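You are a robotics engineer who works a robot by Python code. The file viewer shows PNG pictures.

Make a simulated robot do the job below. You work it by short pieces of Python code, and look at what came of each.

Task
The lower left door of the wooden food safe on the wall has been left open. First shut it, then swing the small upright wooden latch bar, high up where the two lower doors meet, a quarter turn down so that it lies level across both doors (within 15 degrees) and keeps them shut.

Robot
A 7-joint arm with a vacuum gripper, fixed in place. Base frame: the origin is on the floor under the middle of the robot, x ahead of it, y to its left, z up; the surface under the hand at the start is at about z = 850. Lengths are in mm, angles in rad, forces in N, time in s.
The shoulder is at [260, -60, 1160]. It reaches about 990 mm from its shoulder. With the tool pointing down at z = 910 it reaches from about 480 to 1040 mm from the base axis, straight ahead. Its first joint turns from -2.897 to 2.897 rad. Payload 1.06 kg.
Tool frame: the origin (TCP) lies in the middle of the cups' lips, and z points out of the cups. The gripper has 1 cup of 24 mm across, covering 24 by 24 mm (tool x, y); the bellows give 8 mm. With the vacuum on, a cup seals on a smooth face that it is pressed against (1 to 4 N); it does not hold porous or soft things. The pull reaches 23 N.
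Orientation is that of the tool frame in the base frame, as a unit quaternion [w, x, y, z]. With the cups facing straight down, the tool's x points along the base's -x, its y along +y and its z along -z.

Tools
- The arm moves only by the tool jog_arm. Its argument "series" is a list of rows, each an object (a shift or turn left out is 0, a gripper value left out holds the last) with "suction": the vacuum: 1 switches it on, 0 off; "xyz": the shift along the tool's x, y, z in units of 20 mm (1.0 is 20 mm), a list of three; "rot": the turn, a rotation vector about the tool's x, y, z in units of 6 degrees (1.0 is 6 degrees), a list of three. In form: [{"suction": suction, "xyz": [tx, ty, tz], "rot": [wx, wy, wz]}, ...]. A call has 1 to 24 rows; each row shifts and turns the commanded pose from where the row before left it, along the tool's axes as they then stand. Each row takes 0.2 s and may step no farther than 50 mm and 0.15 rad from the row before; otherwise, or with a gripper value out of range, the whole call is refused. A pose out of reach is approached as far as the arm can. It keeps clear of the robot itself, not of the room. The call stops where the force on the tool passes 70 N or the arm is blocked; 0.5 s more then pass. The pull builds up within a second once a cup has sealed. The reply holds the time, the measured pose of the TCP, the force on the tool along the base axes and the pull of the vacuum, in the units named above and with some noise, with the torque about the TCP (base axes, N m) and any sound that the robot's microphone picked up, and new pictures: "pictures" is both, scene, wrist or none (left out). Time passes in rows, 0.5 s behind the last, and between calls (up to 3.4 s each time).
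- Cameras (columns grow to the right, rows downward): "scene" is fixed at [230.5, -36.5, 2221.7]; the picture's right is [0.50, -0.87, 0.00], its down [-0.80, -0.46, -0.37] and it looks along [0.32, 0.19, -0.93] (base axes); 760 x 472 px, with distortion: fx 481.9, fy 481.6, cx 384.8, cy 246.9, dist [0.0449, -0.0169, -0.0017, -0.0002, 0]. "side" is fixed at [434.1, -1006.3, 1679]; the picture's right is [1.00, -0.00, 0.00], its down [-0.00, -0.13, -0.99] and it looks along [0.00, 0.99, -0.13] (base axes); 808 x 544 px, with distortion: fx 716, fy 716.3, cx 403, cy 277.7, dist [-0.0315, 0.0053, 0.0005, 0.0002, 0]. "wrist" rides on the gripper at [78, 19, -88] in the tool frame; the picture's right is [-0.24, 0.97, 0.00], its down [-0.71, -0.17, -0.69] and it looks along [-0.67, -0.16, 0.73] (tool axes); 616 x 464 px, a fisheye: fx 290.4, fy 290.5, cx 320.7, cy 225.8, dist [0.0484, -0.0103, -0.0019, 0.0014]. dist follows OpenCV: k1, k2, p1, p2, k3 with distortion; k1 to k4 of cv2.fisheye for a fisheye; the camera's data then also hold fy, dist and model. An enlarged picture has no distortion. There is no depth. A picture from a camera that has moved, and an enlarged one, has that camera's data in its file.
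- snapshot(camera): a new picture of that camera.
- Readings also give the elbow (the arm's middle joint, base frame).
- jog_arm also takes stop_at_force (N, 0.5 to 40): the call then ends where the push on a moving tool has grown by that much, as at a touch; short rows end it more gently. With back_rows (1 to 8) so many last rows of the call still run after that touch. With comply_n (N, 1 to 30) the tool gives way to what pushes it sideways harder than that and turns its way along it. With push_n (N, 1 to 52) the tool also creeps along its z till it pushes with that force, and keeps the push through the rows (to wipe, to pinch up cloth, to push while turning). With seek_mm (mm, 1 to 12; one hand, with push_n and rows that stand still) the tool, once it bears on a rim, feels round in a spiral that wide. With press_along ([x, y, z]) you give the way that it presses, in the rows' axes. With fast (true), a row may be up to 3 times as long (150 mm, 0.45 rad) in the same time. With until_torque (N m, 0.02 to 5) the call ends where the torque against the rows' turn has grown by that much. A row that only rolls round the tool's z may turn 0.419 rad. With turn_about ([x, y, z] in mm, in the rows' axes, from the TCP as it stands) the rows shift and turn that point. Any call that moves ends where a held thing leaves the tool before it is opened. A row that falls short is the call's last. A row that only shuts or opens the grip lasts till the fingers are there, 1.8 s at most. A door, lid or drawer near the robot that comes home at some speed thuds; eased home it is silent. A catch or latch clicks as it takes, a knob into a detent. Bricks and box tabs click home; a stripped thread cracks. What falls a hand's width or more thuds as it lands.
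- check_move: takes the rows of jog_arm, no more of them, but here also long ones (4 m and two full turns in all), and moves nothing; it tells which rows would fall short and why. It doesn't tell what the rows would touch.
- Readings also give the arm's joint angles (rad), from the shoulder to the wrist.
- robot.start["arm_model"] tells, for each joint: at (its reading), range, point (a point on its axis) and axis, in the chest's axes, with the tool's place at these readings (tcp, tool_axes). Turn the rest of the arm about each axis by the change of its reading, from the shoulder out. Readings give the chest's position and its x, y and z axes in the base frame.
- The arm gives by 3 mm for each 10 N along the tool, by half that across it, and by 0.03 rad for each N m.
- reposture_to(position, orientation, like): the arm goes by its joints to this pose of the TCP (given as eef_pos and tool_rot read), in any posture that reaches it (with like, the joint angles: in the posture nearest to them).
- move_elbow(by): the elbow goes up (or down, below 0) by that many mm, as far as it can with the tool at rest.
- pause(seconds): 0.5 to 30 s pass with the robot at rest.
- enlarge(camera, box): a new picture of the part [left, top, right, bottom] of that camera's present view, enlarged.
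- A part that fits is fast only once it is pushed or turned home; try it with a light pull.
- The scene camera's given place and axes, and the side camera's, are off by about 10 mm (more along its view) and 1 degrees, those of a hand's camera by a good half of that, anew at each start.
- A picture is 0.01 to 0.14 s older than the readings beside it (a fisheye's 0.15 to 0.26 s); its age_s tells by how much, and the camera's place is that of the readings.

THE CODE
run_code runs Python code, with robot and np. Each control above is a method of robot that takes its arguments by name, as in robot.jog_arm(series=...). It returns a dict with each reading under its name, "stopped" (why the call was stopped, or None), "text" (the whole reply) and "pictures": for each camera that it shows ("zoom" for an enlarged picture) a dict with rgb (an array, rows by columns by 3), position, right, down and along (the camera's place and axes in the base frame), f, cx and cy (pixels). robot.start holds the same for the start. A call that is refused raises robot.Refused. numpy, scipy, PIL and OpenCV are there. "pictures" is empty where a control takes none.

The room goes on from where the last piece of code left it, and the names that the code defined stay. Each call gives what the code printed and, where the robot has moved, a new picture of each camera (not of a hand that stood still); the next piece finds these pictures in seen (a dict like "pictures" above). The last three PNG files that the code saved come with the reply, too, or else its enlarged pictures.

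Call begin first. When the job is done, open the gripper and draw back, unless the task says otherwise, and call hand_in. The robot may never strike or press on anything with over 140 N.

Request:
begin()

```text
The code runs in /workdir/runs/start0.
t: 0.0
eef_pos: [672.5, -100.4, 1404.8]
tool_rot: [-0.001, 0.0, 1.0, 0.0]
force: [0.7, 0.2, 0.4]
torque: [0.02, -0.01, -0.01]
pull: 0.1
joint angles: [-0.017, 0.0, 0.051, 1.595, 0.0, 1.546, 0.068]
elbow: [299.4, -58.5, 1573.9]
chest position: [260.5, 0.0, 1158.9]
chest axes: [[1.0, 0.0, -0.001], [0.0, 1.0, 0.0002], [0.001, -0.0002, 1.0]]
at 0 s; pictures: scene, wrist, side
```

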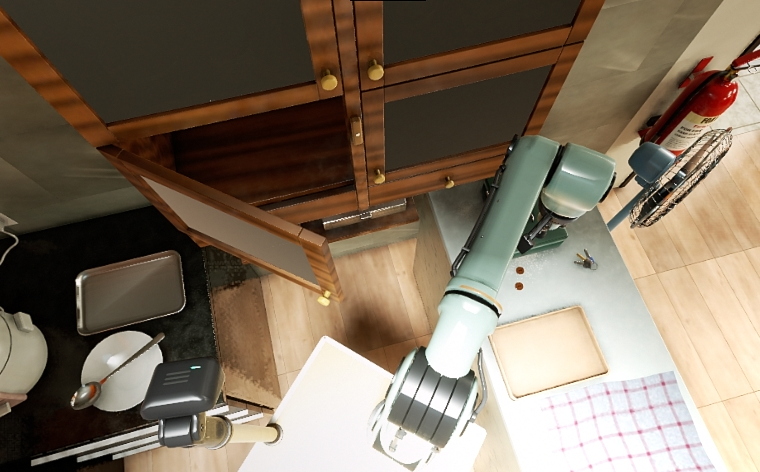

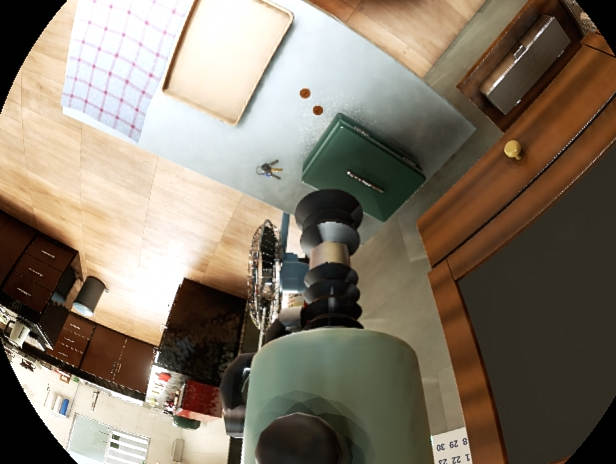

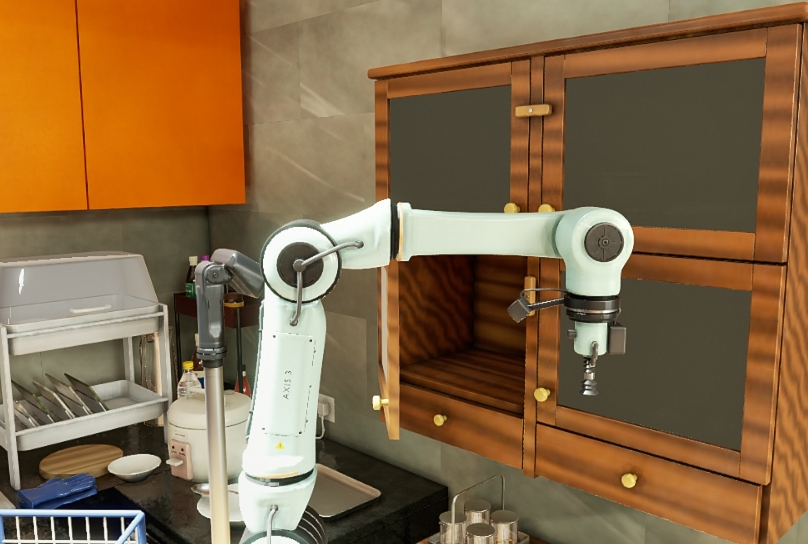

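```python
import json
s=robot.start
for k,v in s.items():
    if k!='pictures': print(k, v)
for c,p in s['pictures'].items():
    print(c,{k:(v if k!='rgb' else v.shape) for k,v in p.items()})
from PIL import Image
z1=robot.enlarge(camera='side',box=[350,220,620,480])
z2=robot.enlarge(camera='scene',box=[260,50,460,330])
print(z1['text']); print({k:(v if k!='rgb' else v.shape) for k,v in z1['pictures']['zoom'].items()})
```

```text
stopped None
text t: 0.0
eef_pos: [672.5, -100.4, 1404.8]
tool_rot: [-0.001, 0.0, 1.0, 0.0]
force: [0.7, 0.2, 0.4]
torque: [0.02, -0.01, -0.01]
pull: 0.1
joint angles: [-0.017, 0.0, 0.051, 1.595, 0.0, 1.546, 0.068]
elbow: [299.4, -58.5, 1573.9]
chest position: [260.5, 0.0, 1158.9]
chest axes: [[1.0, 0.0, -0.001], [0.0, 1.0, 0.0002], [0.001, -0.0002, 1.0]]
t 0.0
eef_pos [672.5, -100.4, 1404.8]
tool_rot [-0.001, 0.0, 1.0, 0.0]
force [0.7, 0.2, 0.4]
torque [0.02, -0.01, -0.01]
pull 0.1
joint angles [-0.017, 0.0, 0.051, 1.595, 0.0, 1.546, 0.068]
elbow [299.4, -58.5, 1573.9]
chest position [260.5, 0.0, 1158.9]
chest axes [[1.0, 0.0, -0.001], [0.0, 1.0, 0.0002], [0.001, -0.0002, 1.0]]
arm_model {'at': [-0.01658, 0.00052, 0.05096, 1.59541, 0.0, 1.54584, 0.06754], 'range': [[-2.86234, 2.86234], [-1.46608, 2.05949], [-2.56563, 2.56563], [0.03491, 2.56563], [-2.86234, 2.86234], [-2.00713, 2.00713], [-3.00197, 3.00197]], 'point': [[-1.0, -59.8, -149.4], [-1.1, -59.7, 0.6], [-1.2, -59.7, 124.6], [38.1, -57.0, 414.0], [156.1, -49.0, 450.7], [409.3, -100.1, 444.7], [409.4, -100.1, 374.7]], 'axis': [[0.001, -0.0002, -1.0], [-0.0166, 0.9999, -0.0002], [-0.0005, 0.0002, 1.0], [-0.0675, 0.9977, -0.0003], [0.9974, 0.0674, -0.0241], [-0.0675, 0.9977, -0.0003], [0.0009, -0.0003, -1.0]], 'slides': [False, False, False, False, False, False, False], 'tcp': [409.5, -100.2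, 246.7], 'tool_axes': [[-1.0, 0.0, -0.0009], [0.0, 1.0, -0.0003], [0.0009, -0.0003, -1.0]]}
scene {'position': array([ 230.5,  -36.5, 2221.7]), 'right': array([ 0.4992, -0.8665,  0.    ]), 'down': array([-0.8046, -0.4635, -0.3713]), 'along': array([ 0.3217,  0.1853, -0.9285]), 'f': 481.9, 'cx': 384.8, 'cy': 246.9, 'fy': 481.6, 'dist': array([ 0.0449, -0.0169, -0.0017, -0.0002,  0.    ]), 'model': 'radial', 'age_s': 0.103, 'rgb': (472, 760, 3)}
wrist {'position': array([ 594.1,  -83.1, 1492.9]), 'right': array([ 2.343e-01,  9.721e-01, -4.000e-04]), 'down': array([ 0.7087, -0.1705,  0.6846]), 'along': array([ 0.6655, -0.1608, -0.7289]), 'f': 290.4, 'cx': 320.7, 'cy': 225.8, 'fy': 290.5, 'dist': array([ 0.0484, -0.0103, -0.0019,  0.0014]), 'model': 'fisheye', 'age_s': 0.212, 'rgb': (464, 616, 3)}
side {'position': array([  434.1, -1006.3,  1679. ]), 'right': array([ 1.    , -0.0034,  0.    ]), 'down': array([-5.000e-04, -1.345e-01, -9.909e-01]), 'along': array([ 0.0033,  0.9909, -0.1345]), 'f': 716.0, 'cx': 403.0, 'cy': 277.7, 'fy': 716.3, 'dist': array([-0.0315,  0.0053,  0.0005,  0.0002,  0.    ]), 'model': 'radial', 'age_s': 0.067, 'rgb': (544, 808, 3)}
2.09 times; it has an f, cx and cy of its own
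{'position': array([  434.1, -1006.3,  1679. ]), 'right': array([ 1.    , -0.0034,  0.    ]), 'down': array([-5.000e-04, -1.345e-01, -9.909e-01]), 'along': array([ 0.0033,  0.9909, -0.1345]), 'f': 1494.9, 'cx': 231.7, 'cy': 120.8, 'age_s': 0.067, 'rgb': (545, 808, 3)}
at 0 s; pictures: 002_zoom.png, 003_zoom.png
```

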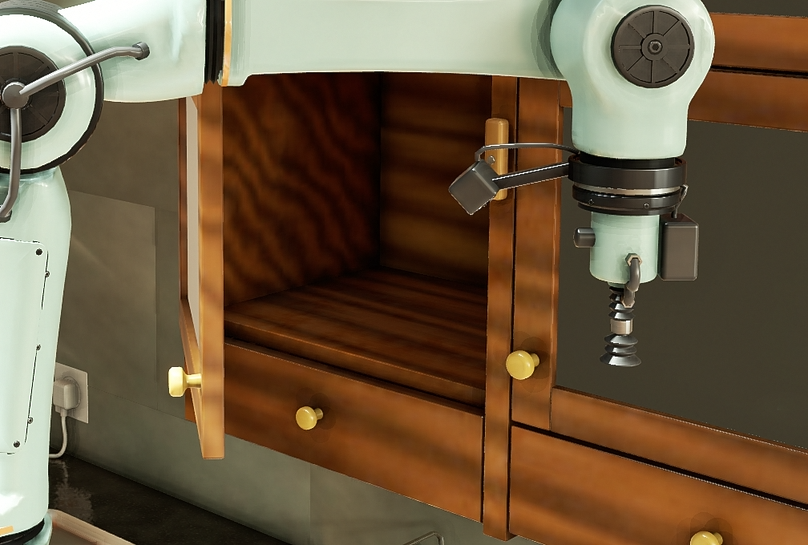

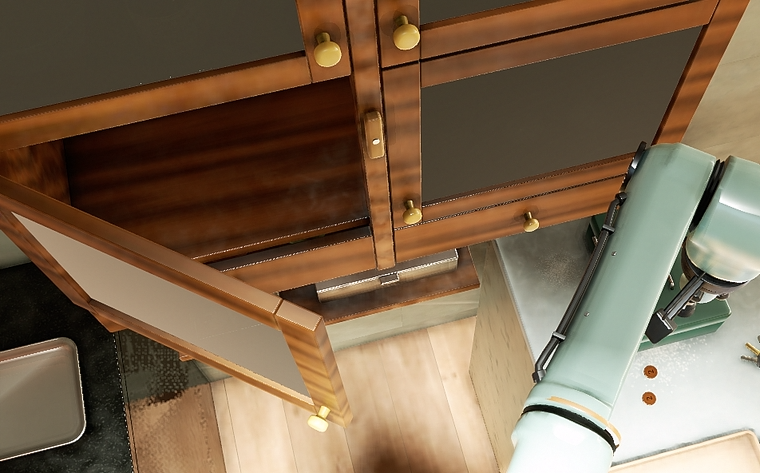

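```python
import cv2
from scipy.spatial.transform import Rotation as Rot
np.set_printoptions(precision=2,suppress=True)
def ray(p,u,v):
    fy=p.get('fy',p['f'])
    K=np.array([[p['f'],0,p['cx']],[0,fy,p['cy']],[0,0,1.]])
    pt=np.array([[[u,v]]],float)
    if 'dist' in p and p.get('model')=='fisheye':
        xd=(u-p['cx'])/p['f']; yd=(v-p['cy'])/fy
        thd=np.hypot(xd,yd); th=thd; k=p['dist']
        for i in range(30):
            th=thd/(1+k[0]*th**2+k[1]*th**4+k[2]*th**6+k[3]*th**8)
        d=np.array([xd/max(thd,1e-9)*np.sin(th),yd/max(thd,1e-9)*np.sin(th),np.cos(th)])
    elif 'dist' in p:
        x,y=cv2.undistortPoints(pt,K,np.array(p['dist']))[0,0]; d=np.array([x,y,1])
    else:
        d=np.array([(u-p['cx'])/p['f'],(v-p['cy'])/fy,1])
    w=d[0]*p['right']+d[1]*p['down']+d[2]*p['along']
    return np.array(p['position'],float),w/np.linalg.norm(w)
def proj(p,X):
    X=np.array(X,float)-p['position']
    c=np.array([X@p['right'],X@p['down'],X@p['along']])
    fy=p.get('fy',p['f'])
    if p.get('model')=='fisheye':
        r=np.hypot(c[0],c[1]); th=np.arctan2(r,c[2]);k=p['dist']
        thd=th*(1+k[0]*th**2+k[1]*th**4+k[2]*th**6+k[3]*th**8)
        return np.array([p['cx']+p['f']*thd*c[0]/r,p['cy']+fy*thd*c[1]/r])
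    K=np.array([[p['f'],0,p['cx']],[0,fy,p['cy']],[0,0,1.]])
    d=np.array(p.get('dist',np.zeros(5)),float)
    return cv2.projectPoints(c.reshape(1,1,3),np.zeros(3),np.zeros(3),K,d)[0][0,0]
def tri(*rs):
    A=np.zeros((3,3));b=np.zeros(3)
    for o,d in rs:
        M=np.eye(3)-np.outer(d,d);A+=M;b+=M@o
    X=np.linalg.solve(A,b)
    return X,[round(float(np.linalg.norm(np.cross(X-o,d))),1) for o,d in rs]
def onplane(r,P,n):
    o,d=r; return o+d*((np.array(P)-o)@n)/(d@n)
Z1=z1['pictures']['zoom'];Z2=z2['pictures']['zoom']
S=s['pictures']['side'];C=s['pictures']['scene'];W=s['pictures']['wrist']
print('LR knob',tri(ray(Z1,520,365),ray(Z2,412,216)))
print('LL knob',tri(ray(Z1,176,381),ray(Z2,318,424)))
print('R drawer knob',tri(ray(S,628,481),ray(Z2,531,225),ray(W,513,149)))
print('UL knob',tri(ray(S,510,209),ray(Z2,327,54)))
print('UR knob',tri(ray(S,545,210),ray(Z2,406,37)))
print('latch top',tri(ray(Z1,494,120),ray(Z2,373,118)))
print('latch bottom',tri(ray(Z1,494,199),ray(Z2,377,157)))
print('door bottom corner outer',tri(ray(Z1,205,458),ray(Z2,345,427)))
print('stile bottom',tri(ray(Z1,492,538),ray(Z2,386,268)))
print('tcp proj',proj(S,s['eef_pos']),proj(Z1,s['eef_pos']),proj(W,s['eef_pos']))
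a=robot.enlarge(camera='side',box=[480,240,580,340])
b=robot.enlarge(camera='scene',box=[320,95,400,165])
c=robot.enlarge(camera='side',box=[490,80,580,140])
```

```text
LR knob (array([ 684.98,  238.93, 1297.28]), [1.4, 1.4])
LL knob (array([ 390.85,  194.66, 1297.77]), [1.0, 1.0])
R drawer knob (array([ 806.71,  121.47, 1186.15]), [5.2, 6.4, 10.9])
UL knob (array([ 630.33,  291.79, 1627.14]), [1.9, 1.9])
UR knob (array([ 683.1 ,  239.46, 1627.27]), [2.2, 2.2])
latch top (array([ 663.83,  271.67, 1505.62]), [1.1, 1.1])
latch bottom (array([ 664.09,  270.31, 1436.06]), [2.3, 2.3])
door bottom corner outer (array([ 414.9 ,  178.81, 1237.06]), [1.1, 1.1])
stile bottom (array([ 672.93,  279.53, 1124.1 ]), [0.5, 0.5])
tcp proj [582.7  392.12] [607.81 360.13] [324.57 221.41]
at 0 s; pictures: 004_zoom.png, 005_zoom.png, 006_zoom.png
```

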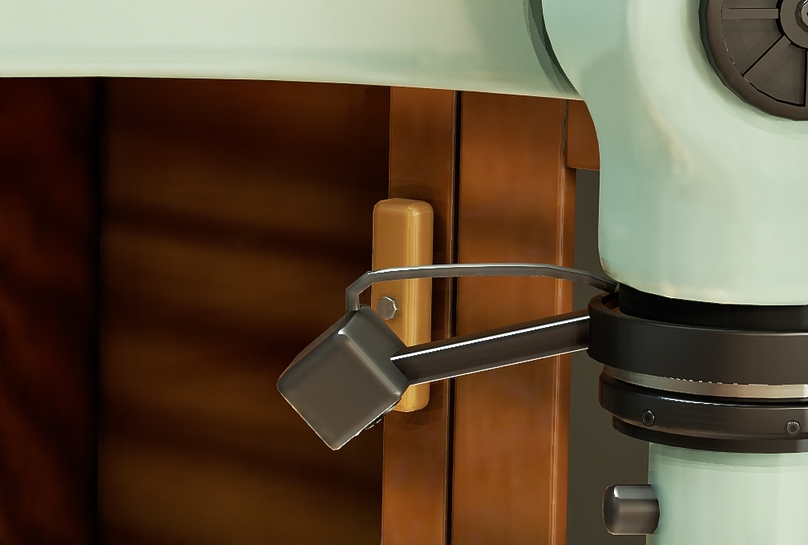

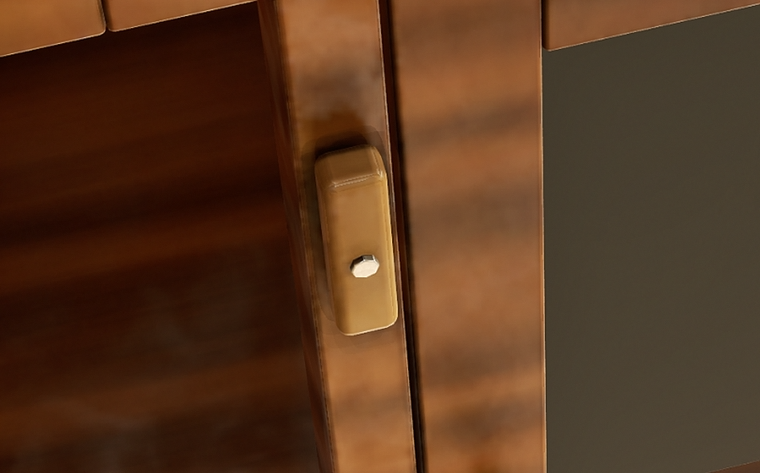

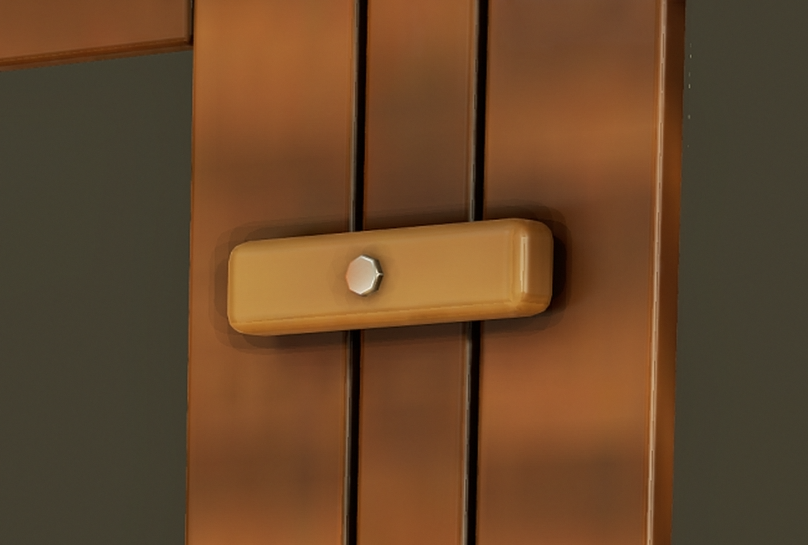

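```python
A=a['pictures']['zoom'];B=b['pictures']['zoom']
print('pin',tri(ray(A,387,308),ray(B,365,267)))
d=robot.enlarge(camera='scene',box=[80,120,360,320])
e=robot.enlarge(camera='side',box=[340,240,460,460])
f=robot.enlarge(camera='scene',box=[330,0,650,220])
```

```text
pin (array([ 660.75,  267.89, 1470.87]), [1.6, 1.6])
at 0 s; pictures: 007_zoom.png, 008_zoom.png, 009_zoom.png
```

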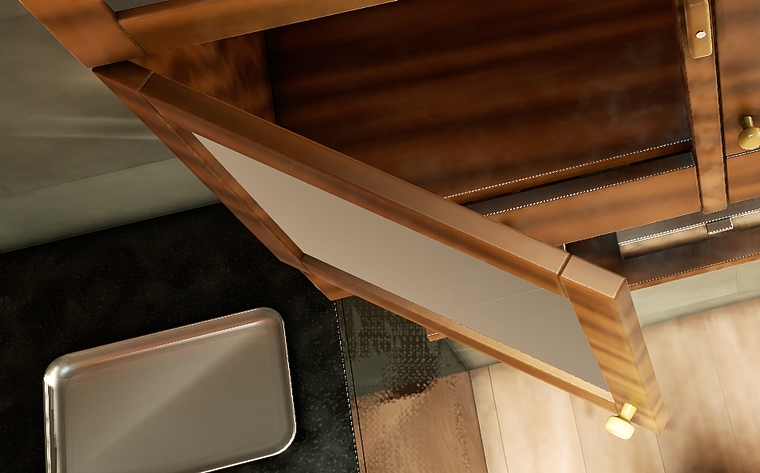

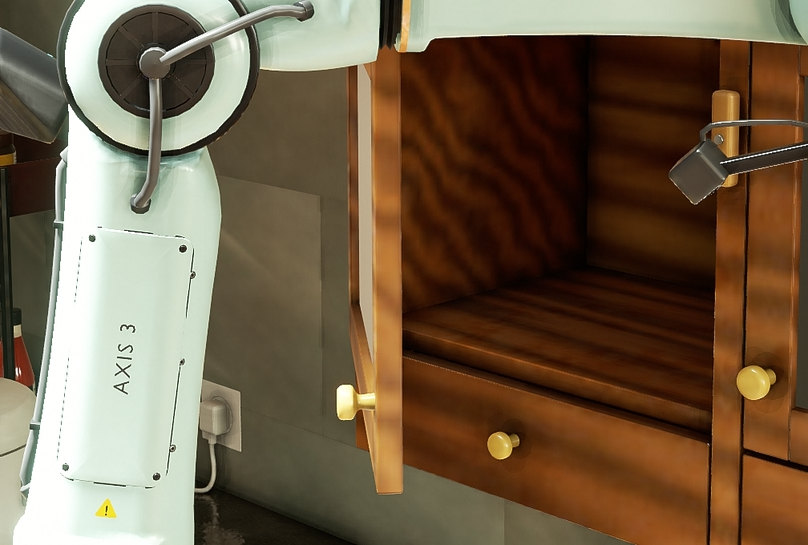

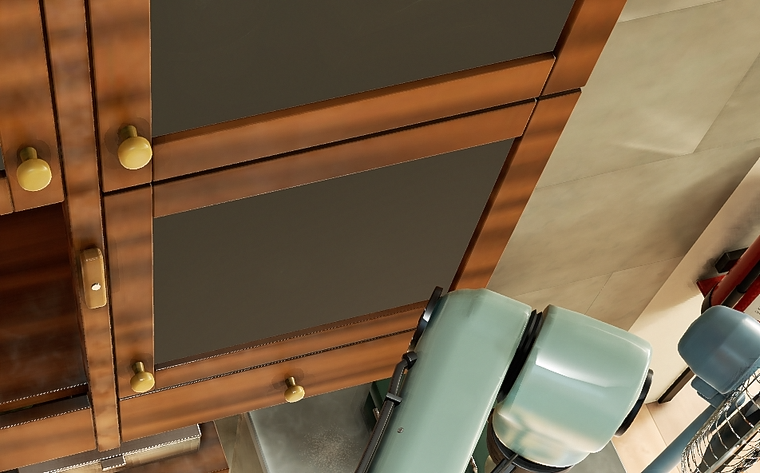

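```python
D=d['pictures']['zoom'];E=e['pictures']['zoom'];F=f['pictures']['zoom']
Xr,er=tri(ray(S,784,265),ray(F,581,90)); print('right door top right',Xr,er)
print('right mesh top right',tri(ray(S,751,292),ray(F,515,139)))
print('right mesh top left',tri(ray(Z1,561,110),ray(F,154,217)))
print('right mesh bottom left',tri(ray(Z1,555,388),ray(F,155,365)))
print('right door bottom left',tri(ray(Z1,512,422),ray(F,119,399)))
print('door bot free outer',tri(ray(E,377,493),ray(D,659,433)))
print('door bot free inner',tri(ray(E,402,493),ray(D,668,421)))
for z in (Xr[2],):
    for nm,uv in dict(hinge_out=(93,69),hinge_in=(128,60),free_out=(614,298),free_in=(626,279)).items():
        print(nm,onplane(ray(D,*uv),[0,0,z],np.array([0,0,1.])))
    for nm,uv in dict(rd_left=(104,194),rd_right=(581,90),ul_right=(64,202)).items():
        print(nm,onplane(ray(F,*uv),[0,0,z],np.array([0,0,1.])))
```

```text
right door top right [ 972.46  -13.92 1560.52] [2.5, 2.5]
right mesh top right (array([ 942.47,   16.47, 1517.11]), [3.0, 3.0])
right mesh top left (array([ 715.01,  242.5 , 1518.07]), [0.9, 0.9])
right mesh bottom left (array([ 718.08,  243.76, 1275.81]), [0.0, 0.0])
right door bottom left (array([ 684.96,  268.09, 1236.25]), [1.6, 1.6])
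door bot free outer (array([ 414.05,  177.2 , 1237.78]), [0.1, 0.1])
door bot free inner (array([ 429.47,  176.37, 1237.58]), [2.1, 2.1])
hinge_out [ 377.92  574.52 1560.52]
hinge_in [ 395.26  558.81 1560.52]
free_out [ 413.43  177.31 1560.52]
free_in [ 428.03  177.75 1560.52]
rd_left [ 684.26  270.32 1560.52]
rd_right [ 968.78  -13.3  1560.52]
ul_right [ 662.17  293.3  1560.52]
at 0 s; pictures: none, as the robot has not moved
```

```python
g=robot.enlarge(camera='scene',box=[120,320,340,470])
h=robot.enlarge(camera='side',box=[150,220,350,420])
am=s['arm_model']
CH=np.array(s['chest position']);CA=np.array(s['chest axes']).T
q0=np.array(am['at']);rng=np.array(am['range']);PT=np.array(am['point']);AX=np.array(am['axis']);AX/=np.linalg.norm(AX,axis=1)[:,None]
def fk(q):
    R=np.eye(3);t=np.zeros(3);pts=[];axs=[]
    for i in range(7):
        pts.append(R@PT[i]+t);axs.append(R@AX[i])
        Ri=Rot.from_rotvec(AX[i]*(q[i]-q0[i])).as_matrix()
        t=R@(PT[i]-Ri@PT[i])+t;R=R@Ri
    tcp=R@np.array(am['tcp'])+t
    T=R@np.array(am['tool_axes']).T
    return CA@tcp+CH,CA@T,np.array([CA@p+CH for p in pts]),np.array([CA@a_ for a_ in axs])
print(fk(q0))
```

```text
(array([ 670.25, -100.25, 1405.17]), array([[-1., -0., -0.],
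       [ 0.,  1., -0.],
       [ 0., -0., -1.]]), array([[ 259.35,  -59.77, 1009.49],
       [ 259.4 ,  -59.7 , 1159.49],
       [ 259.42,  -59.72, 1283.49],
       [ 299.01,  -57.08, 1572.85],
       [ 417.05,  -49.09, 1609.43],
       [ 670.24, -100.19, 1603.17],
       [ 670.27, -100.17, 1533.17]]), array([[-0.  ,  0.  , -1.  ],
       [-0.02,  1.  ,  0.  ],
       [ 0.  ,  0.  ,  1.  ],
       [-0.07,  1.  , -0.  ],
       [ 1.  ,  0.07, -0.03],
       [-0.07,  1.  , -0.  ],
       [-0.  , -0.  , -1.  ]]))
at 0 s; pictures: 010_zoom.png, 011_zoom.png
```

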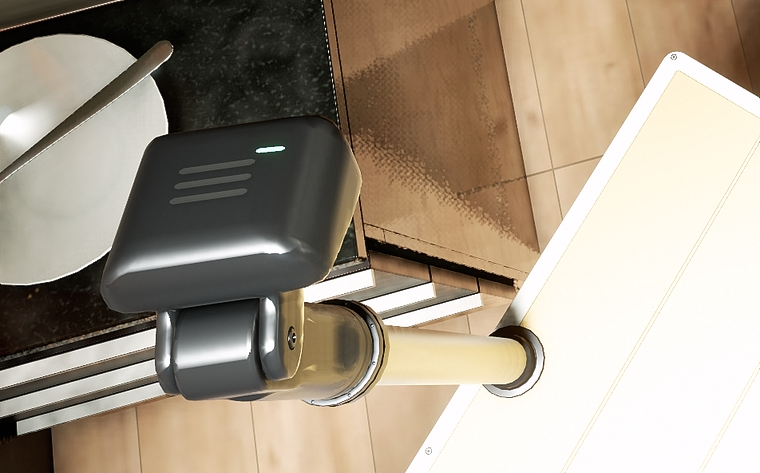

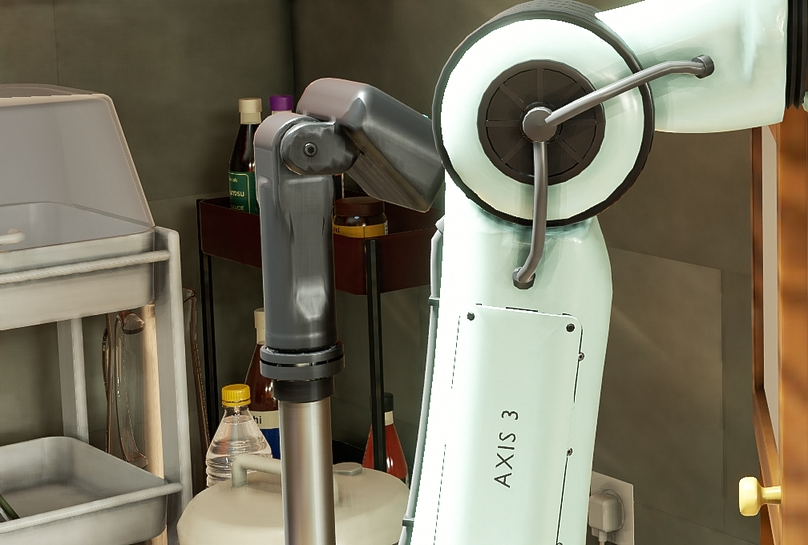

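```python
G=g['pictures']['zoom'];H=h['pictures']['zoom']
print('head hinge',tri(ray(G,293,338),ray(H,310,150)))
print('pole collar',tri(ray(G,352,352),ray(H,302,360)))
print('head front',tri(ray(G,358,165),ray(H,430,208)))
from scipy.optimize import least_squares
def toolR(z,x):
    z=np.array(z,float);z/=np.linalg.norm(z);x=np.array(x,float);x=x-z*(x@z);x/=np.linalg.norm(x)
    return np.array([x,np.cross(z,x),z]).T
def ik(P,R,qs,w=0.5):
    def res(q):
        p,T,_,_=fk(q)
        return np.r_[p-P,300*Rot.from_matrix(T@R.T).as_rotvec(),w*(q-qs)]
    r=least_squares(res,np.clip(qs,rng[:,0]+.06,rng[:,1]-.06),bounds=(rng[:,0]+.05,rng[:,1]-.05))
    return r.x,np.linalg.norm(r.fun[:6])
n=np.array([-0.706,-0.708,0]);t=np.array([0.708,-0.706,0]);up=np.array([0,0,1.])
HG=np.array([386,568,0.])
def dirv(deg): return np.array([np.cos(np.radians(deg)),np.sin(np.radians(deg)),0])
for az,pitch in ((45,0),(45,20),(45,35)):
  for xs in ('up','down'):
    zz=dirv(az)*np.cos(np.radians(pitch))-up*np.sin(np.radians(pitch))
    R=toolR(zz,up if xs=='up' else -up)
    for P in ([380,195,1420],[660,290,1420]):
        q,er=ik(np.array(P,float),R,q0)
        print(az,pitch,xs,P,q,round(er,1),'elbow',fk(q)[2][3],'wrist',fk(q)[2][5])
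```

```text
head hinge (array([ 122.47,  184.8 , 1522.02]), [0.1, 0.1])
pole collar (array([ 110.35,  197.23, 1386.21]), [1.0, 1.0])
head front (array([ 190.82,  218.54, 1480.33]), [2.0, 2.0])
45 0 up [380, 195, 1420] [ 0.09 -1.21  0.45  2.42  1.58  0.64  2.09] 0.0 elbow [-112.51   -8.75 1337.04] wrist [ 240.02   54.96 1419.95]
45 0 up [660, 290, 1420] [-0.08 -0.12  0.4   2.1   2.5   0.53  0.62] 0.0 elbow [ 245.5   -45.51 1574.28] wrist [ 520.01  149.97 1420.01]
45 0 down [380, 195, 1420] [-0.42 -1.    0.66  2.52  0.62 -0.05 -0.07] 0.0 elbow [ -52.67 -172.42 1409.22] wrist [ 239.96   55.03 1419.98]
45 0 down [660, 290, 1420] [-0.42 -0.11  0.43  2.2   0.12 -0.53 -0.05] 0.0 elbow [ 243.2   -48.84 1574.3 ] wrist [ 519.96  150.03 1419.98]
45 20 up [380, 195, 1420] [ 0.36 -1.22  0.43  2.25  1.28  1.11  2.37] 0.0 elbow [ -85.91   88.69 1336.02] wrist [ 248.46   63.39 1487.67]
45 20 up [660, 290, 1420] [ 0.44 -0.24  1.02  1.87  1.11  0.3   2.17] 0.0 elbow [ 203.5     3.43 1566.09] wrist [ 528.45  158.39 1487.67]
45 20 down [380, 195, 1420] [-0.38 -0.95  0.59  2.35  0.47  0.42 -0.  ] 0.0 elbow [ -43.92 -157.58 1425.72] wrist [ 248.4    63.46 1487.7 ]
45 20 down [660, 290, 1420] [-0.29 -0.14  0.52  2.02  0.17  0.02 -0.1 ] 0.0 elbow [ 229.02  -48.12 1573.48] wrist [ 528.4   158.46 1487.7 ]
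45 35 up [380, 195, 1420] [ 0.46 -1.15  0.47  2.12  1.13  1.34  2.45] 0.0 elbow [ -57.72  117.71 1360.43] wrist [ 265.33   80.25 1533.52]
45 35 up [660, 290, 1420] [ 0.98 -0.53  1.24  1.71  1.12  0.83  2.36] 0.0 elbow [ 180.41  125.47 1522.65] wrist [ 545.32  175.25 1533.52]
45 35 down [380, 195, 1420] [-0.36 -0.86  0.57  2.22  0.4   0.73  0.03] 0.0 elbow [ -21.67 -142.78 1453.69] wrist [ 265.27   80.33 1533.55]
45 35 down [660, 290, 1420] [-0.34 -0.11  0.49  1.89 -0.    0.38  0.07] 0.0 elbow [ 244.75  -45.23 1574.24] wrist [ 545.28  175.33 1533.55]
at 0 s; pictures: none, as the robot has not moved
```

```python
from scipy.spatial.transform import Slerp
last=s
def qR(q): return Rot.from_quat([q[1],q[2],q[3],q[0]]).as_matrix()
def pose(r=None):
    r=r or last
    return np.array(r['eef_pos'],float),qR(r['tool_rot'])
def TR(az,pitch,roll=0):
    zz=dirv(az)*np.cos(np.radians(pitch))-up*np.sin(np.radians(pitch))
    xx=-dirv(az)*np.sin(np.radians(pitch))-up*np.cos(np.radians(pitch))
    return toolR(zz,xx)@Rot.from_rotvec([0,0,np.radians(roll)]).as_matrix()
def interp(P0,R0,wps,step=25,rstep=0.08):
    out=[]
    for P,R in wps:
        P=np.array(P,float)
        rv=Rot.from_matrix(R0.T@R).as_rotvec()
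        k=int(max(1,np.ceil(np.linalg.norm(P-P0)/step-1e-6),np.ceil(np.linalg.norm(rv)/rstep-1e-6)))
        for i in range(1,k+1):
            out.append((P0+(P-P0)*i/k,R0@Rot.from_rotvec(rv*i/k).as_matrix()))
        P0,R0=P,R
    return out
def mkrows(P0,R0,poses):
    rows=[]
    for P,R in poses:
        rows.append({'xyz':[float(x) for x in R0.T@(P-P0)/20],'rot':[float(x) for x in Rot.from_matrix(R0.T@R).as_rotvec()/np.radians(6)]})
        P0,R0=P,R
    return rows
def show(r):
    print(r['text']); 
    if r.get('stopped'): print('STOPPED',r['stopped'])
def go(wps,step=25,rstep=0.08,**kw):
    global last
    P0,R0=pose()
    rows=mkrows(P0,R0,interp(P0,R0,wps,step,rstep))
    for i in range(0,len(rows),24):
        r=robot.jog_arm(series=rows[i:i+24],**kw); last=r
        if r['stopped']: break
    show(r); return r
def chk(wps,step=45,rstep=0.14):
    P0,R0=pose()
    rows=mkrows(P0,R0,interp(P0,R0,wps,step,rstep))
    print(len(rows),robot.check_move(series=rows[:24])['text'])
def sim(wps):
    P0,R0=pose();q=np.array(last['joint angles'])
    for i,(P,R) in enumerate(interp(P0,R0,wps,40,0.12)):
        q,er=ik(P,R,q)
        pts=fk(q)[2]
        print(P,q,round(er,1),'elb',pts[3].round(),'wr',pts[5].round())
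wps=[([560,-30,1440],TR(20,55)),([430,70,1440],TR(45,25)),([365,135,1440],TR(45,20))]
sim(wps);chk(wps)
```

```text
[ 653.75  -88.67 1410.67] [-0.03 -0.09  0.06  1.67  0.02  1.46  0.03] 0.0 elb [ 263.  -57. 1575.] wr [ 634.  -93. 1608.]
[ 635.    -76.93 1416.53] [-0.04 -0.18  0.07  1.75  0.04  1.37 -0.01] 0.0 elb [ 224.  -58. 1573.] wr [ 596.  -86. 1610.]
[ 616.25  -65.2  1422.4 ] [-0.06 -0.27  0.08  1.82  0.06  1.28 -0.05] 0.0 elb [ 187.  -61. 1568.] wr [ 559.  -80. 1611.]
[ 597.5   -53.47 1428.27] [-0.07 -0.36  0.08  1.89  0.09  1.21 -0.09] 0.0 elb [ 151.  -65. 1560.] wr [ 522.  -76. 1610.]
[ 578.75  -41.73 1434.13] [-0.1  -0.44  0.09  1.95  0.11  1.13 -0.13] 0.0 elb [ 117.  -70. 1550.] wr [ 487.  -72. 1607.]
[ 560.  -30. 1440.] [-0.12 -0.53  0.09  2.01  0.14  1.06 -0.17] 0.0 elb [  85.  -77. 1536.] wr [ 453.  -69. 1602.]
[ 538.33  -13.33 1440.  ] [-0.17 -0.61  0.08  2.06  0.2   1.   -0.21] 0.0 elb [  57.  -91. 1521.] wr [ 423.  -67. 1592.]
[ 516.67    3.33 1440.  ] [-0.22 -0.69  0.08  2.12  0.25  0.95 -0.25] 0.0 elb [  32. -107. 1504.] wr [ 395.  -66. 1580.]
[ 495.   20. 1440.] [-0.27 -0.76  0.09  2.17  0.31  0.89 -0.28] 0.0 elb [  10. -125. 1485.] wr [ 369.  -65. 1567.]
[ 473.33   36.67 1440.  ] [-0.32 -0.84  0.1   2.22  0.36  0.83 -0.31] 0.0 elb [  -8. -145. 1466.] wr [ 345.  -63. 1553.]
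[ 451.67   53.33 1440.  ] [-0.38 -0.9   0.12  2.26  0.41  0.77 -0.34] 0.0 elb [ -21. -166. 1446.] wr [ 323.  -60. 1539.]
[ 430.   70. 1440.] [-0.44 -0.96  0.14  2.31  0.46  0.7  -0.37] 0.0 elb [ -31. -189. 1427.] wr [ 303.  -57. 1524.]
[ 408.33   91.67 1440.  ] [-0.4  -1.01  0.23  2.32  0.51  0.68 -0.33] 0.0 elb [ -46. -181. 1413.] wr [ 280.  -37. 1518.]
[ 386.67  113.33 1440.  ] [-0.37 -1.05  0.32  2.32  0.55  0.66 -0.28] 0.0 elb [ -61. -172. 1399.] wr [ 257.  -17. 1513.]
[ 365.  135. 1440.] [-0.34 -1.09  0.4   2.32  0.59  0.65 -0.23] 0.0 elb [ -74. -162. 1384.] wr [ 233.    3. 1508.]
14 every row is in reach
at 0 s; pictures: scene, wrist, side
```

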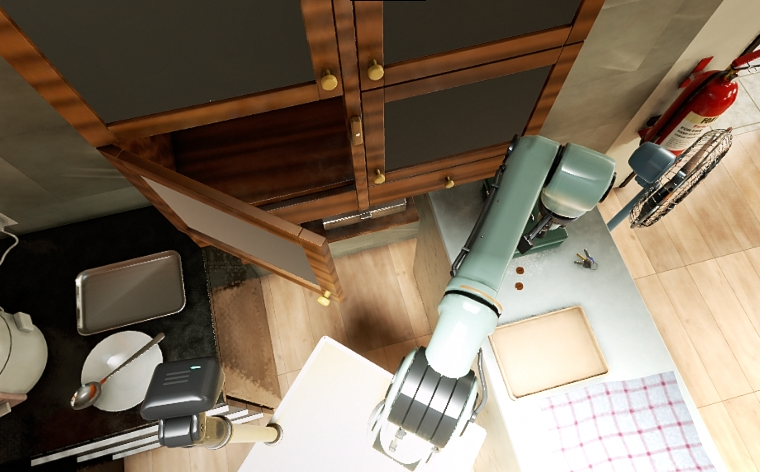

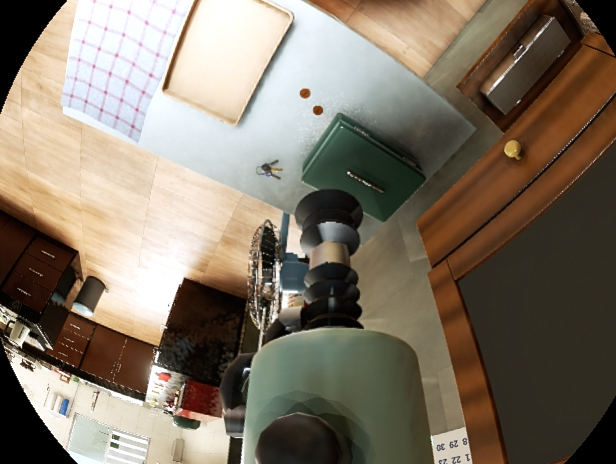

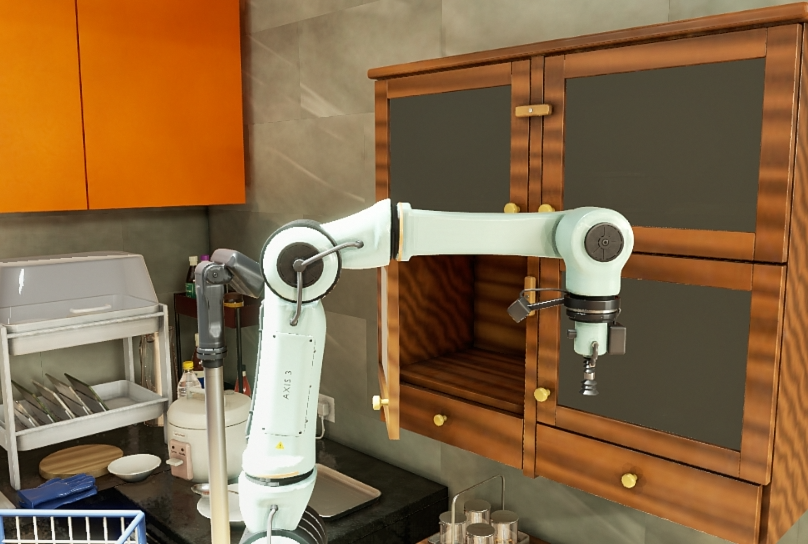

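```python
r=go([([560,-30,1440],TR(25,45))],step=20,rstep=0.07)
```

```text
t: 3.6
eef_pos: [559.1, -29.8, 1440.6]
tool_rot: [0.375, -0.198, 0.902, 0.081]
force: [0.2, 0.7, 0.2]
torque: [-0.01, 0.0, 0.03]
pull: 0.0
joint angles: [-0.154, -0.6, 0.033, 2.079, 0.239, 0.904, -0.316]
elbow: [62.7, -89.6, 1522.6]
joints allow a turn about the tool's z of: [3.316, -4.189]
chest position: [260.1, 0.0, 1159.0]
chest axes: [[1.0, 0.0, -0.0006], [0.0, 1.0, 0.0002], [0.0006, -0.0002, 1.0]]
at 4 s; pictures: scene, wrist, side
```

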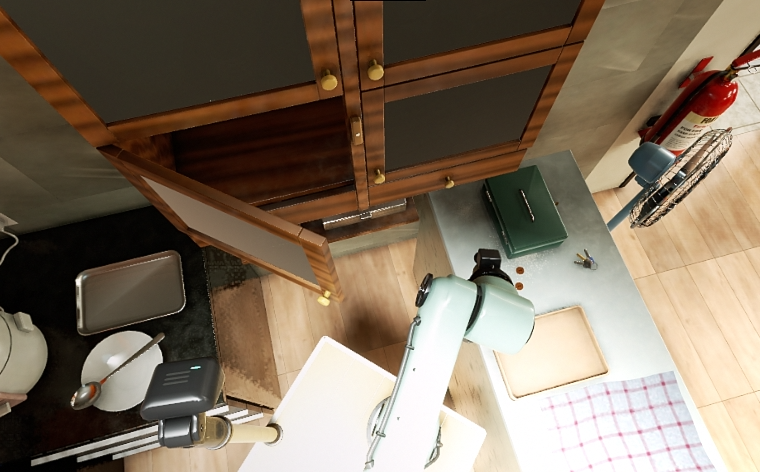

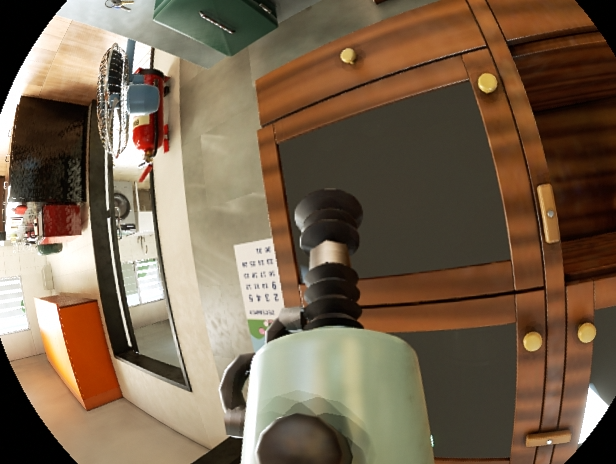

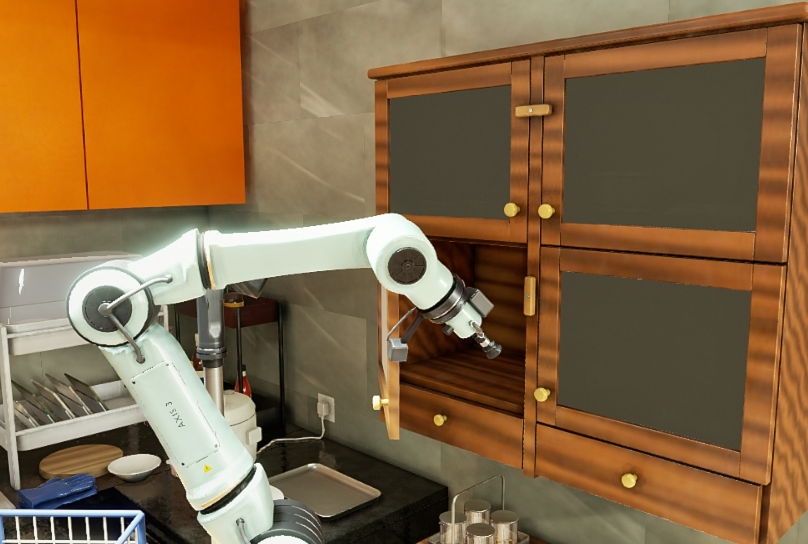

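```python
W1=seen['wrist'];S1=seen['side'];P1=pose()
print('tcp in side',proj(S1,P1[0]))
print('pin pred',proj(W1,[660.75,267.89,1470.87]),'LRknob',proj(W1,[684.98,238.93,1297.28]))
L1=robot.enlarge(camera='wrist',box=[490,160,610,260])['pictures']['zoom']
r=go([([440,60,1440],TR(42,25))],step=20,rstep=0.07)
```

```text
tcp in side [490.06 352.74]
pin pred [537.09 216.79] LRknob [476.55  89.46]
t: 5.8
eef_pos: [437.5, 58.9, 1440.7]
tool_rot: [0.501, -0.302, 0.788, 0.194]
force: [0.1, -0.4, -0.1]
torque: [0.01, -0.01, 0.03]
pull: 0.1
joint angles: [-0.363, -0.963, 0.136, 2.3, 0.487, 0.714, -0.4]
elbow: [-39.2, -167.5, 1429.3]
joints allow a turn about the tool's z of: [4.014, -4.189]
chest position: [260.0, -0.1, 1159.0]
chest axes: [[1.0, 0.0, -0.0005], [0.0, 1.0, 0.0003], [0.0005, -0.0003, 1.0]]
at 6 s; pictures: scene, wrist, side, 016_zoom.png
```

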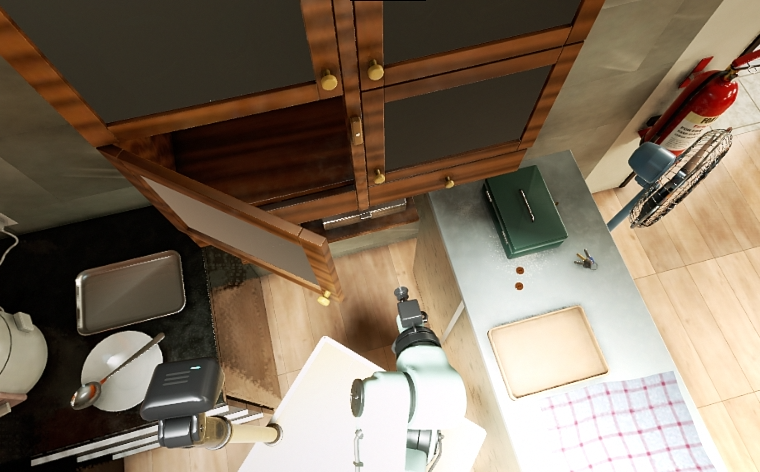

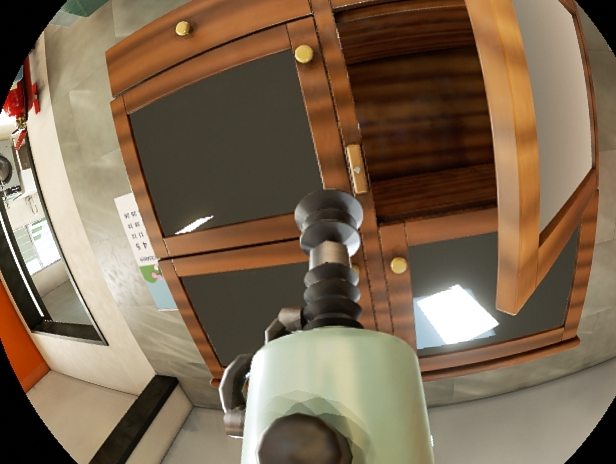

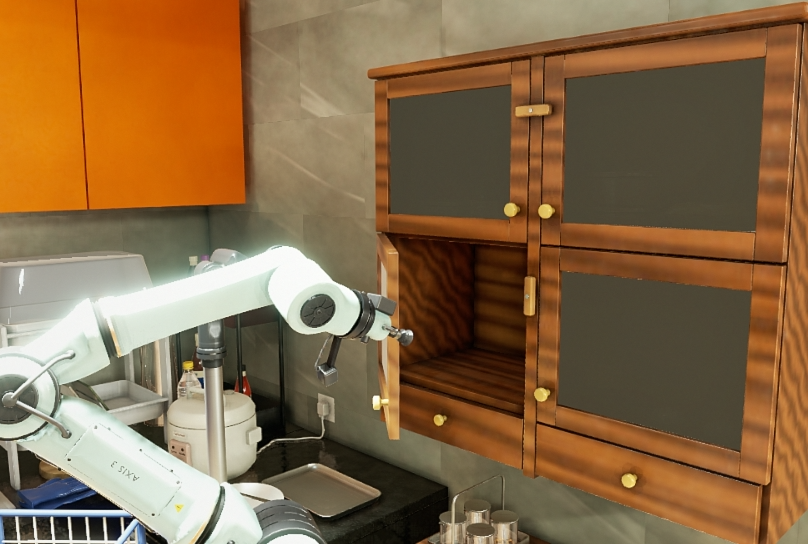

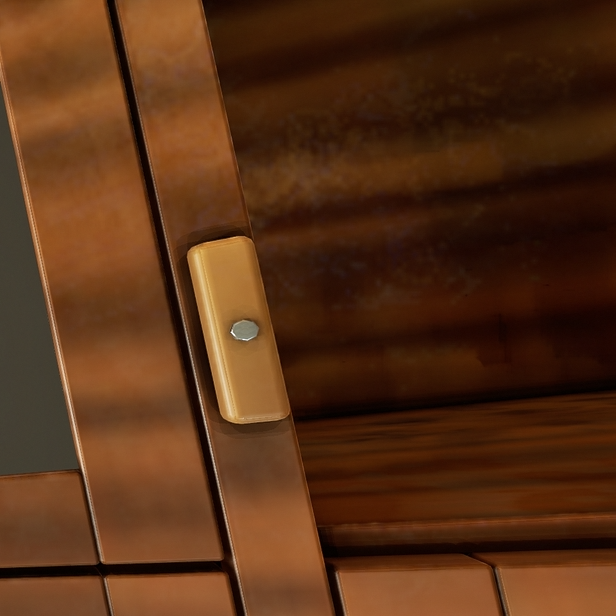

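```python
W2=seen['wrist'];S2=seen['side'];C2=seen['scene'];P2=pose()
L2=robot.enlarge(camera='wrist',box=[320,130,400,210])['pictures']['zoom']
print('tcp in side',proj(S2,P2[0]),'scene',proj(C2,P2[0]))
print('pin',tri(ray(L1,244,330),ray(W2,357,169)))
print('LR knob',tri(ray(W1,487,83),ray(W2,304,53)))
print('UL knob',tri(ray(W1,586,332),ray(W2,399,265)))
for nm,X in dict(top_out=[413.4,177.3,1560.5],top_in=[429,177,1560.5],mid_out=[413.4,177.3,1420],mid_in=[429,177,1420]).items(): print(nm,proj(W2,X))
M2=robot.enlarge(camera='wrist',box=[440,120,616,330])['pictures']['zoom']
```

```text
tcp in side [402.86 338.85] scene [397.11 294.03]
pin (array([ 636.52,  259.48, 1465.49]), [3.4, 3.4])
LR knob (array([ 665.5 ,  237.54, 1294.2 ]), [3.8, 3.8])
UL knob (array([ 608.91,  282.89, 1615.09]), [1.6, 1.6])
top_out [494.71 315.51]
top_in [477.34 310.23]
mid_out [491.16 126.11]
mid_in [468.96 127.93]
at 6 s; pictures: 019_zoom.png, 020_zoom.png
```

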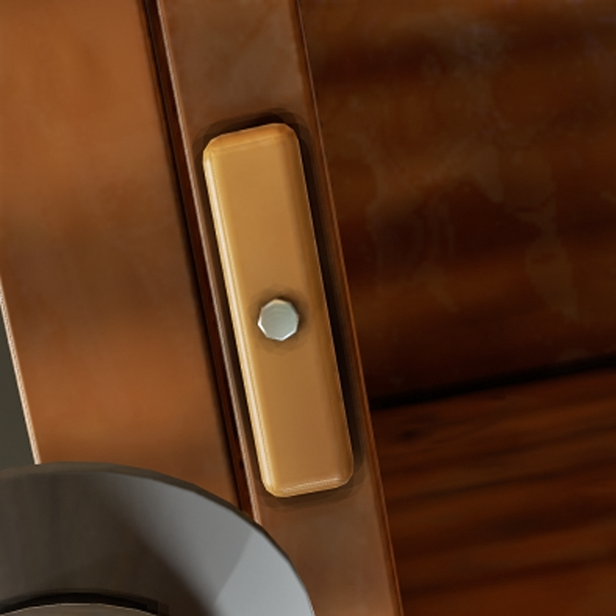

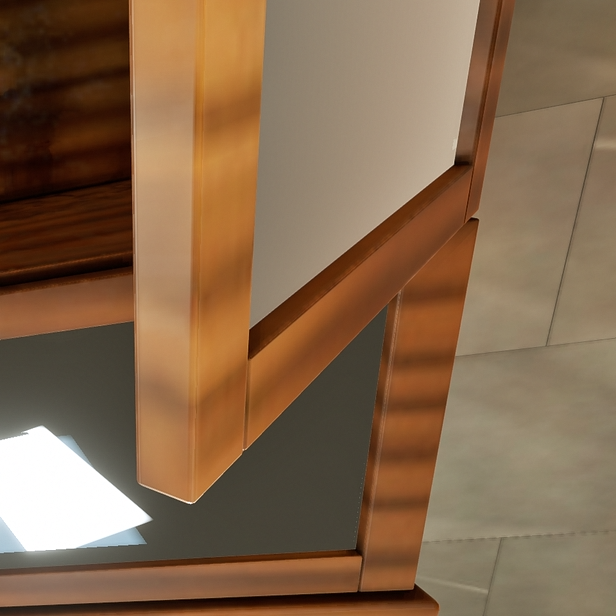

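```python
SZ2=robot.enlarge(camera='side',box=[350,220,450,360])['pictures']['zoom']
CZ2=robot.enlarge(camera='scene',box=[370,270,440,330])['pictures']['zoom']
WZ2=robot.enlarge(camera='wrist',box=[280,170,380,270])['pictures']['zoom']
print(proj(SZ2,P2[0]),proj(CZ2,P2[0]),proj(WZ2,P2[0]))
print({k:v for k,v in WZ2.items() if k!='rgb'}); print({k:v for k,v in W2.items() if k!='rgb'})
```

```text
[415.03 462.68] [317.88 189.14] [276.65 285.98]
{'position': array([ 341.7,   -4.6, 1408.9]), 'right': array([-0.58,  0.79,  0.22]), 'down': array([-0.12, -0.34,  0.93]), 'along': array([0.81, 0.51, 0.29]), 'f': 1751.9, 'cx': 249.5, 'cy': 344.2, 'age_s': 0.243}
{'position': array([ 341.7,   -4.6, 1408.9]), 'right': array([-0.58,  0.79,  0.22]), 'down': array([-0.12, -0.34,  0.93]), 'along': array([0.81, 0.51, 0.29]), 'f': 290.4, 'cx': 320.7, 'cy': 225.8, 'fy': 290.5, 'dist': array([ 0.05, -0.01, -0.  ,  0.  ]), 'model': 'fisheye', 'age_s': 0.243}
at 6 s; pictures: 021_zoom.png, 022_zoom.png, 023_zoom.png
```

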